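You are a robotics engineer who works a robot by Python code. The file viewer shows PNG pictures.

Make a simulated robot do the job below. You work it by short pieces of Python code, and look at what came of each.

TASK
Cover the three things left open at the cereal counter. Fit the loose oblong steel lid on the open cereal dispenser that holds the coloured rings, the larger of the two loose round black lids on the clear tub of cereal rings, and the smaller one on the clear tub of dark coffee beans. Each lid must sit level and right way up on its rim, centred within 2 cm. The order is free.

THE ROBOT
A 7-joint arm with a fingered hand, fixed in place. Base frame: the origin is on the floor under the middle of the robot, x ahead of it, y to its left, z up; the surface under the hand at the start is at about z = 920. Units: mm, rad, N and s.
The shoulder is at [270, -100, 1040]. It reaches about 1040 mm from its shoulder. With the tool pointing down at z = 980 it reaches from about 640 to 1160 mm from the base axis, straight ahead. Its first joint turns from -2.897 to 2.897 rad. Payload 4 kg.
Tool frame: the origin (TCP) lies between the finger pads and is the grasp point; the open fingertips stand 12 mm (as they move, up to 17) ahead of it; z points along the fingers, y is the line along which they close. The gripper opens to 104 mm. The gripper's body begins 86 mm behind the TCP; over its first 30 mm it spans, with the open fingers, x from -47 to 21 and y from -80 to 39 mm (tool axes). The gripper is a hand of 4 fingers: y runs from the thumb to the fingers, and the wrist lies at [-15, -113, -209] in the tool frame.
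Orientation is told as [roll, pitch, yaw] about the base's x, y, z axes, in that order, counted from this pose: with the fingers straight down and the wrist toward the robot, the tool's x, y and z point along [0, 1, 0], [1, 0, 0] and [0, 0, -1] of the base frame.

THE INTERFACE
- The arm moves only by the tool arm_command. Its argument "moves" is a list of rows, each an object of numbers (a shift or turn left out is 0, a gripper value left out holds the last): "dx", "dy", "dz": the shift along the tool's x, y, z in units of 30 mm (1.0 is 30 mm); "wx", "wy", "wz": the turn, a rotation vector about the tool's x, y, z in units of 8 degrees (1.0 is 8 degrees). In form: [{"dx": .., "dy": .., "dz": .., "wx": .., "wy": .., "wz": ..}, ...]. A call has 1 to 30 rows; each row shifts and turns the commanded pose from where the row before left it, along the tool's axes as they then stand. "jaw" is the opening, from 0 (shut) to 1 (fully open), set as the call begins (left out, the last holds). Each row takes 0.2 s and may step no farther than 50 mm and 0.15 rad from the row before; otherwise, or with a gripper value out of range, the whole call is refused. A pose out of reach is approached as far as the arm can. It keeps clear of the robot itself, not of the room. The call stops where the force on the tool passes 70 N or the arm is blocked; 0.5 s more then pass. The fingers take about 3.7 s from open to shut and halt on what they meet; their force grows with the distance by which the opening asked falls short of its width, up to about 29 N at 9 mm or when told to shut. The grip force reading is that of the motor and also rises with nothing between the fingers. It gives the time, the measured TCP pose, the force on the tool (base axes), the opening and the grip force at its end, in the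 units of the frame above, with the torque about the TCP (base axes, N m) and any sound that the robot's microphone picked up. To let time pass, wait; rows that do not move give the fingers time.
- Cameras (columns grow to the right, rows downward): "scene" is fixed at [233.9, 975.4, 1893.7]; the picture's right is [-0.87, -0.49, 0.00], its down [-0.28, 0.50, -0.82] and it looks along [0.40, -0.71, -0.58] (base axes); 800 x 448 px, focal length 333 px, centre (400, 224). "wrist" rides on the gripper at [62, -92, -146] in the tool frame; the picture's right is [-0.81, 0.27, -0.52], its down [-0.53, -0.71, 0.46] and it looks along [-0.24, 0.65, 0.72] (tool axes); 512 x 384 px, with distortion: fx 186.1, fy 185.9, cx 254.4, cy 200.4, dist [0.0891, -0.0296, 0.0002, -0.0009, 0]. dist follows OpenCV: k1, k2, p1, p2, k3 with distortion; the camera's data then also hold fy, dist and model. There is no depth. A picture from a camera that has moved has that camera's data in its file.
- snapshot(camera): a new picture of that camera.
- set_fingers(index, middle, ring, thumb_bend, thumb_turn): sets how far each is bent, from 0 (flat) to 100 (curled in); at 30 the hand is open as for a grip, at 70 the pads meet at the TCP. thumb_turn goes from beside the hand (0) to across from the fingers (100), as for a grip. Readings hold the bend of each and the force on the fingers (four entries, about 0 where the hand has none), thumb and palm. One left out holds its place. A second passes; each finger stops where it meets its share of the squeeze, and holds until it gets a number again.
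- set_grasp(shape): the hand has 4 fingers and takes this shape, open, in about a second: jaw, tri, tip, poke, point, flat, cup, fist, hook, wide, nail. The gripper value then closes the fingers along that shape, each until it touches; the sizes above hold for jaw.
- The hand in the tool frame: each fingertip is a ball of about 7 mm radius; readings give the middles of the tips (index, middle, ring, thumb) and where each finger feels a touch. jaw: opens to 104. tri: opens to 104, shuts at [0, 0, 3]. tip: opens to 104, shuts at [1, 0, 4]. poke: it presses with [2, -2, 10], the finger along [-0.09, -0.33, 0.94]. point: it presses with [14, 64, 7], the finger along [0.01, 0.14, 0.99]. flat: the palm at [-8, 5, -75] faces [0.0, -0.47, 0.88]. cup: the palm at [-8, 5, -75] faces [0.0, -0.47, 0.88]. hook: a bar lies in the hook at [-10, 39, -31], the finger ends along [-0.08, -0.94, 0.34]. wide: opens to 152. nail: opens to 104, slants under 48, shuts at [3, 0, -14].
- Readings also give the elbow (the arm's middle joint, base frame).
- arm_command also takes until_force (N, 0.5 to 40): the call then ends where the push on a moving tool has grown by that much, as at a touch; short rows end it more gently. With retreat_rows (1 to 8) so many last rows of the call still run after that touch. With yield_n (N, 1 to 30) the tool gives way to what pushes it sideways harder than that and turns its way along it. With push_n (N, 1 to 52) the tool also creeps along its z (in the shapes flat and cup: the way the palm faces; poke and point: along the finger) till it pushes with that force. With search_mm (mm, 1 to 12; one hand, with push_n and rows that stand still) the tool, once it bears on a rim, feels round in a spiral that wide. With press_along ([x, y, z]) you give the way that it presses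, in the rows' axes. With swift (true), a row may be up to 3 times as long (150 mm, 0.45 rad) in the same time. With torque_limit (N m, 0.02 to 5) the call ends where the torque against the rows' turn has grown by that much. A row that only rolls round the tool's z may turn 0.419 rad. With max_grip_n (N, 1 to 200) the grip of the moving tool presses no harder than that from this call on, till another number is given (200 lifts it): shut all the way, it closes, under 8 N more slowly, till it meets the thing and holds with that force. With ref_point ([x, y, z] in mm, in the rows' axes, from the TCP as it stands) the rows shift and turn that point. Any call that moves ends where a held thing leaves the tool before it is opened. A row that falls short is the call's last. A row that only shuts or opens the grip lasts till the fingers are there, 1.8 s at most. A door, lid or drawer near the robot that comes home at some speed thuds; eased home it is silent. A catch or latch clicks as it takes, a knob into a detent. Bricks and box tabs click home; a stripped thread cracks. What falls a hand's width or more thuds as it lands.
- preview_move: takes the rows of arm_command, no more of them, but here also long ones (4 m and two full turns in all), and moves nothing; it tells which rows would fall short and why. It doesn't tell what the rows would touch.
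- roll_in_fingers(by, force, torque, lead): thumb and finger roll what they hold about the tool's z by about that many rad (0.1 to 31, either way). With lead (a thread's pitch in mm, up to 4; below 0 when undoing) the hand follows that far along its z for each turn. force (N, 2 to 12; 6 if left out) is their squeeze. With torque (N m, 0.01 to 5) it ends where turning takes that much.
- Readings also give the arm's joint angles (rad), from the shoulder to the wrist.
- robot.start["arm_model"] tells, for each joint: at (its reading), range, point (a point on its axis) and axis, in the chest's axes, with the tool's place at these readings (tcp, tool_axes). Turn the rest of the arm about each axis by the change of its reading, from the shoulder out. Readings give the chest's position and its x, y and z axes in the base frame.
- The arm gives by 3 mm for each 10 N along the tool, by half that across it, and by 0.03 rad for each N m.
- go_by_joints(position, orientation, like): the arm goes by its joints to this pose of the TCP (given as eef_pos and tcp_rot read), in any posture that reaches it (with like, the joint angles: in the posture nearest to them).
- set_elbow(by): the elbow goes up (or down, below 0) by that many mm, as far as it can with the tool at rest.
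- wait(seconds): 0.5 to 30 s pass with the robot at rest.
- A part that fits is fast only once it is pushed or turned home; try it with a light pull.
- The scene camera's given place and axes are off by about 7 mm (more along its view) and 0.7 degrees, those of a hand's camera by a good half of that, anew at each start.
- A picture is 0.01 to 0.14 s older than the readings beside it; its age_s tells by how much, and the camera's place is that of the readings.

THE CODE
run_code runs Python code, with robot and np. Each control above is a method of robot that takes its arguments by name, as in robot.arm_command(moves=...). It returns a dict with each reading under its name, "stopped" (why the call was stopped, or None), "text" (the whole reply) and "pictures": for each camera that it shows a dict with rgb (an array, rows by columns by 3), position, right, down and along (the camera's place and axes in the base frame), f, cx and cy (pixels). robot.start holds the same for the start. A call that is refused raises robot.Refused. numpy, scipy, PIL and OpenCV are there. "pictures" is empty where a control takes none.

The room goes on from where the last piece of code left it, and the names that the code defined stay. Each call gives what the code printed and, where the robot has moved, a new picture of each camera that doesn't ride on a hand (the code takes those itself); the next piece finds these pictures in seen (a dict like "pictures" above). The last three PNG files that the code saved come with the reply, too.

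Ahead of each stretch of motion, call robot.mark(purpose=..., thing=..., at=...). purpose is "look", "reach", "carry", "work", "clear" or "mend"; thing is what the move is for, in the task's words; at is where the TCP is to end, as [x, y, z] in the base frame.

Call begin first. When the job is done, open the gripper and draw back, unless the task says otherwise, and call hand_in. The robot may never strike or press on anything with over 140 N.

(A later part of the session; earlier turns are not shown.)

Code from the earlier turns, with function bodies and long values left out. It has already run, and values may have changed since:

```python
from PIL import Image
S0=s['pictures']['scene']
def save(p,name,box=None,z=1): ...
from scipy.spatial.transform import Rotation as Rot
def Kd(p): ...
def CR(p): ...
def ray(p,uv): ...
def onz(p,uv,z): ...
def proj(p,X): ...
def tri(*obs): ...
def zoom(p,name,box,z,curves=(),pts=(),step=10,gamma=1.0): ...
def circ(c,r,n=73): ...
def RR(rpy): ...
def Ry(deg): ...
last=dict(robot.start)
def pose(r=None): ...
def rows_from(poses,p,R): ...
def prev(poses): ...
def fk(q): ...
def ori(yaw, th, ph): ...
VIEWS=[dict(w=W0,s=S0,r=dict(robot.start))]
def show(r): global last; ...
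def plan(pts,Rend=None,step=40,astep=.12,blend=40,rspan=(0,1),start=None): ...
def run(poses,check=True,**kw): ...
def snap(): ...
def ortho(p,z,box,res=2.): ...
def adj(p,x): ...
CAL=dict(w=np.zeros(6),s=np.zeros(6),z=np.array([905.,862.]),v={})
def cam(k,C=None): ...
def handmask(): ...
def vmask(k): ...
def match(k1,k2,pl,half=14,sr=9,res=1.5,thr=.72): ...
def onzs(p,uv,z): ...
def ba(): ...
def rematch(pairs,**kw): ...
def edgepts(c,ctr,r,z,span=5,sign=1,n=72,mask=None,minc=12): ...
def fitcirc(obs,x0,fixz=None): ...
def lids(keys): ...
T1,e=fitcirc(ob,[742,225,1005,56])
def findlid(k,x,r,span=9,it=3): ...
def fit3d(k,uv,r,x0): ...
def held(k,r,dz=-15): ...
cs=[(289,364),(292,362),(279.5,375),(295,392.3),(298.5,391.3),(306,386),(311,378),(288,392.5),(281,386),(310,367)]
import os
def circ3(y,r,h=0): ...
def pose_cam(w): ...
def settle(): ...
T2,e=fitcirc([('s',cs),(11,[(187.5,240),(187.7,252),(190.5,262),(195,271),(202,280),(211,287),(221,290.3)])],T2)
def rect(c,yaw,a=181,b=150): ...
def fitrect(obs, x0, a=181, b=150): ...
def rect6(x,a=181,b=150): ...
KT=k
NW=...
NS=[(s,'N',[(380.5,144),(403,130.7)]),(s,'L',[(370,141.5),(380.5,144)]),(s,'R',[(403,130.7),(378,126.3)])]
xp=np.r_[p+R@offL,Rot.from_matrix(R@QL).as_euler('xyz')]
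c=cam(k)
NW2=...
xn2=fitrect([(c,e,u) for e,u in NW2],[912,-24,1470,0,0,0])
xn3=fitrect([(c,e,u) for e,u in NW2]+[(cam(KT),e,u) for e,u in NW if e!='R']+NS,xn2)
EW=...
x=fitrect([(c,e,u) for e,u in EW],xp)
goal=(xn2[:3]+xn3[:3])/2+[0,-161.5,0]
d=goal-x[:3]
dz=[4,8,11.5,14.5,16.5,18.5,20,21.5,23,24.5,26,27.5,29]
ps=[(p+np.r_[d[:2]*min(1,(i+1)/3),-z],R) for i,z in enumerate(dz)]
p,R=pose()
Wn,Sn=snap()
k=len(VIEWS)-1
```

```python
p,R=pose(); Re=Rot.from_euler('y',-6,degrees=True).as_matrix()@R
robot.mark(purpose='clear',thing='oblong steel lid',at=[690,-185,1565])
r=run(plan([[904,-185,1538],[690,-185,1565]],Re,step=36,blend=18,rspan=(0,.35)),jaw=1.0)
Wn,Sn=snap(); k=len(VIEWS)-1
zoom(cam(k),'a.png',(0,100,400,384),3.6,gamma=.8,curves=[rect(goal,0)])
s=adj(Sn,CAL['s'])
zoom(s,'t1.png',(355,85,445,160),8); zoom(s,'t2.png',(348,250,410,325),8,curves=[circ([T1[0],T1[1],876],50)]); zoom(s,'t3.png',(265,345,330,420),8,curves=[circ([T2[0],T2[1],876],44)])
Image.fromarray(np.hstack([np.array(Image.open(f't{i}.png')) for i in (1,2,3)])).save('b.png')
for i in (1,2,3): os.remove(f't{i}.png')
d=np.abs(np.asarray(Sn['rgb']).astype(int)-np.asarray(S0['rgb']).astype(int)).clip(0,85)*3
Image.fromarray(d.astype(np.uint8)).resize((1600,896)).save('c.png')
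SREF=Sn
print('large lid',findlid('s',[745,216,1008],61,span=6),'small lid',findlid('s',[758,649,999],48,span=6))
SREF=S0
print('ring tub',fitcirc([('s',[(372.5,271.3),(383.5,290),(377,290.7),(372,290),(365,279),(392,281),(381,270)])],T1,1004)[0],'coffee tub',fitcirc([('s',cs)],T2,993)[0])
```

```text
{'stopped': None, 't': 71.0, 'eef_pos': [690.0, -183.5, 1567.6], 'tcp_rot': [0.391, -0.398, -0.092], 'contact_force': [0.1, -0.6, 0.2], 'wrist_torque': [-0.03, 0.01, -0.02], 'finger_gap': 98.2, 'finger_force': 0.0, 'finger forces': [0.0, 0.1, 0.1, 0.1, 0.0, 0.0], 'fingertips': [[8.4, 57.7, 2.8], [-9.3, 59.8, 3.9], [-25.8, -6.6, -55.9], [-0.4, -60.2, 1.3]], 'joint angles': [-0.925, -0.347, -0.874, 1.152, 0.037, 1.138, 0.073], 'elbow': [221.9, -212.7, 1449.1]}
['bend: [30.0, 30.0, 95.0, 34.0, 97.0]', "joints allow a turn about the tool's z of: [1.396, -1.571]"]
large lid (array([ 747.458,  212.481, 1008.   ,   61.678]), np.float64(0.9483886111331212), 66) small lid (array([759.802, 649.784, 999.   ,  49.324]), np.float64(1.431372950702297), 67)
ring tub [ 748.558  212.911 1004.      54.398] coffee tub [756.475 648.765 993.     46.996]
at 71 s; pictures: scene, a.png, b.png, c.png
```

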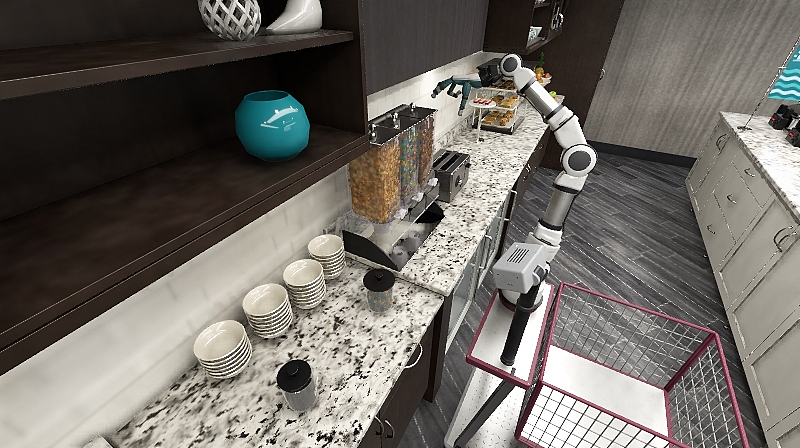

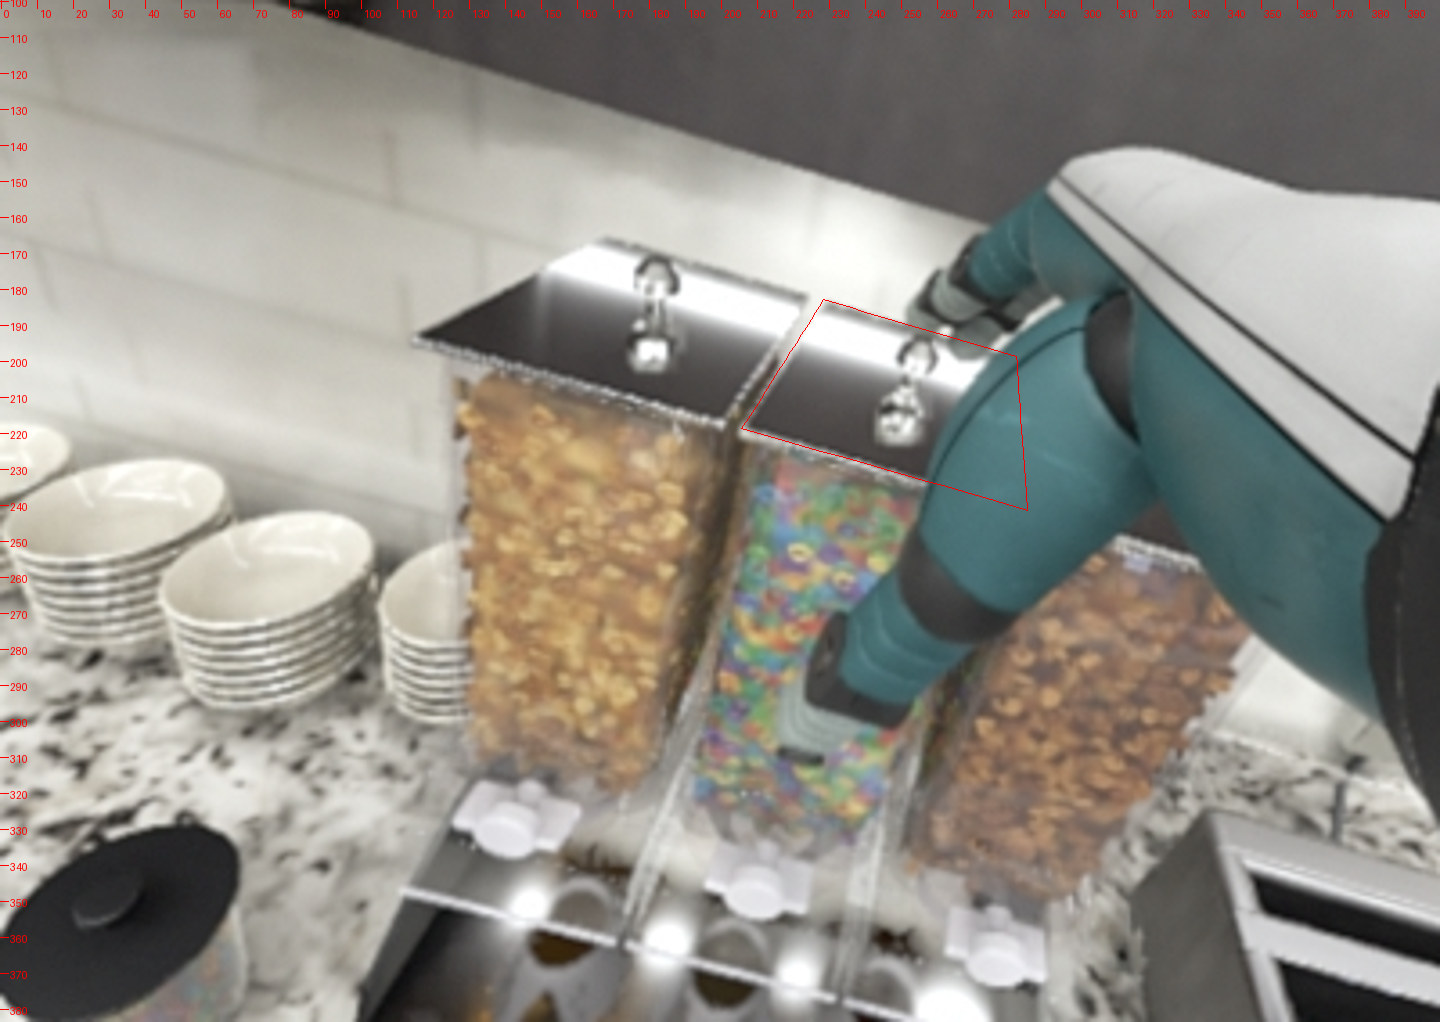

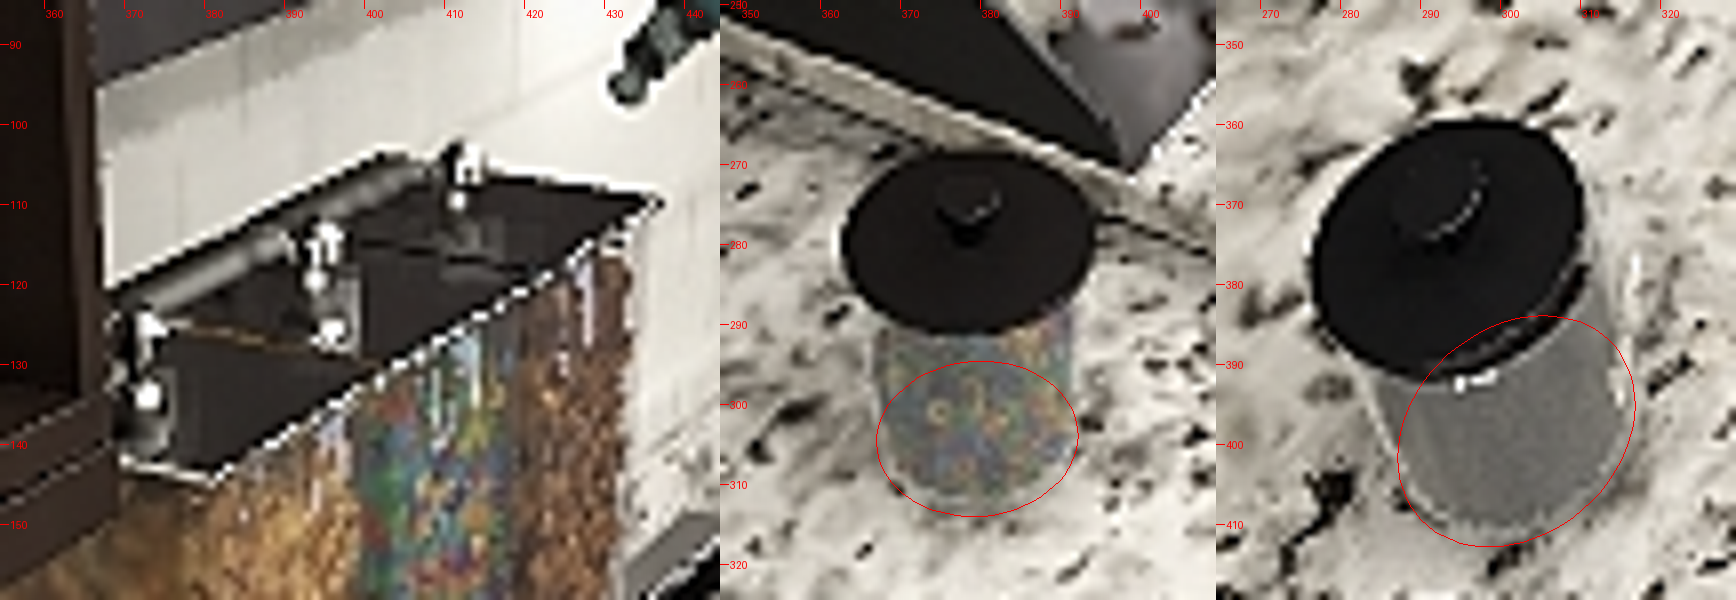

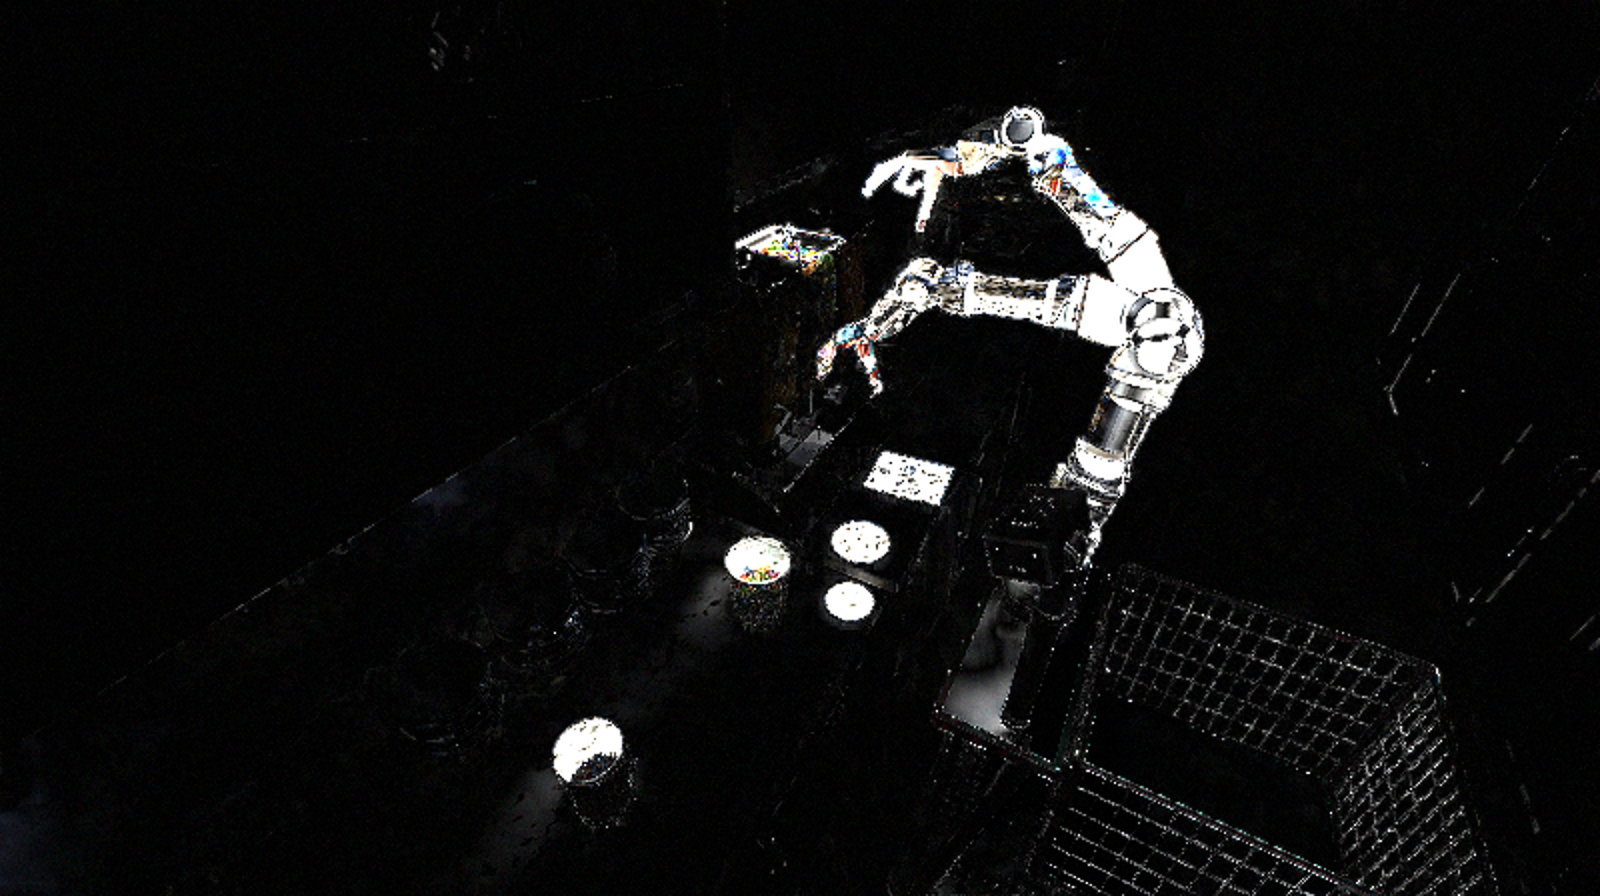

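Request:
hand_in()

```text
Handed in.
```

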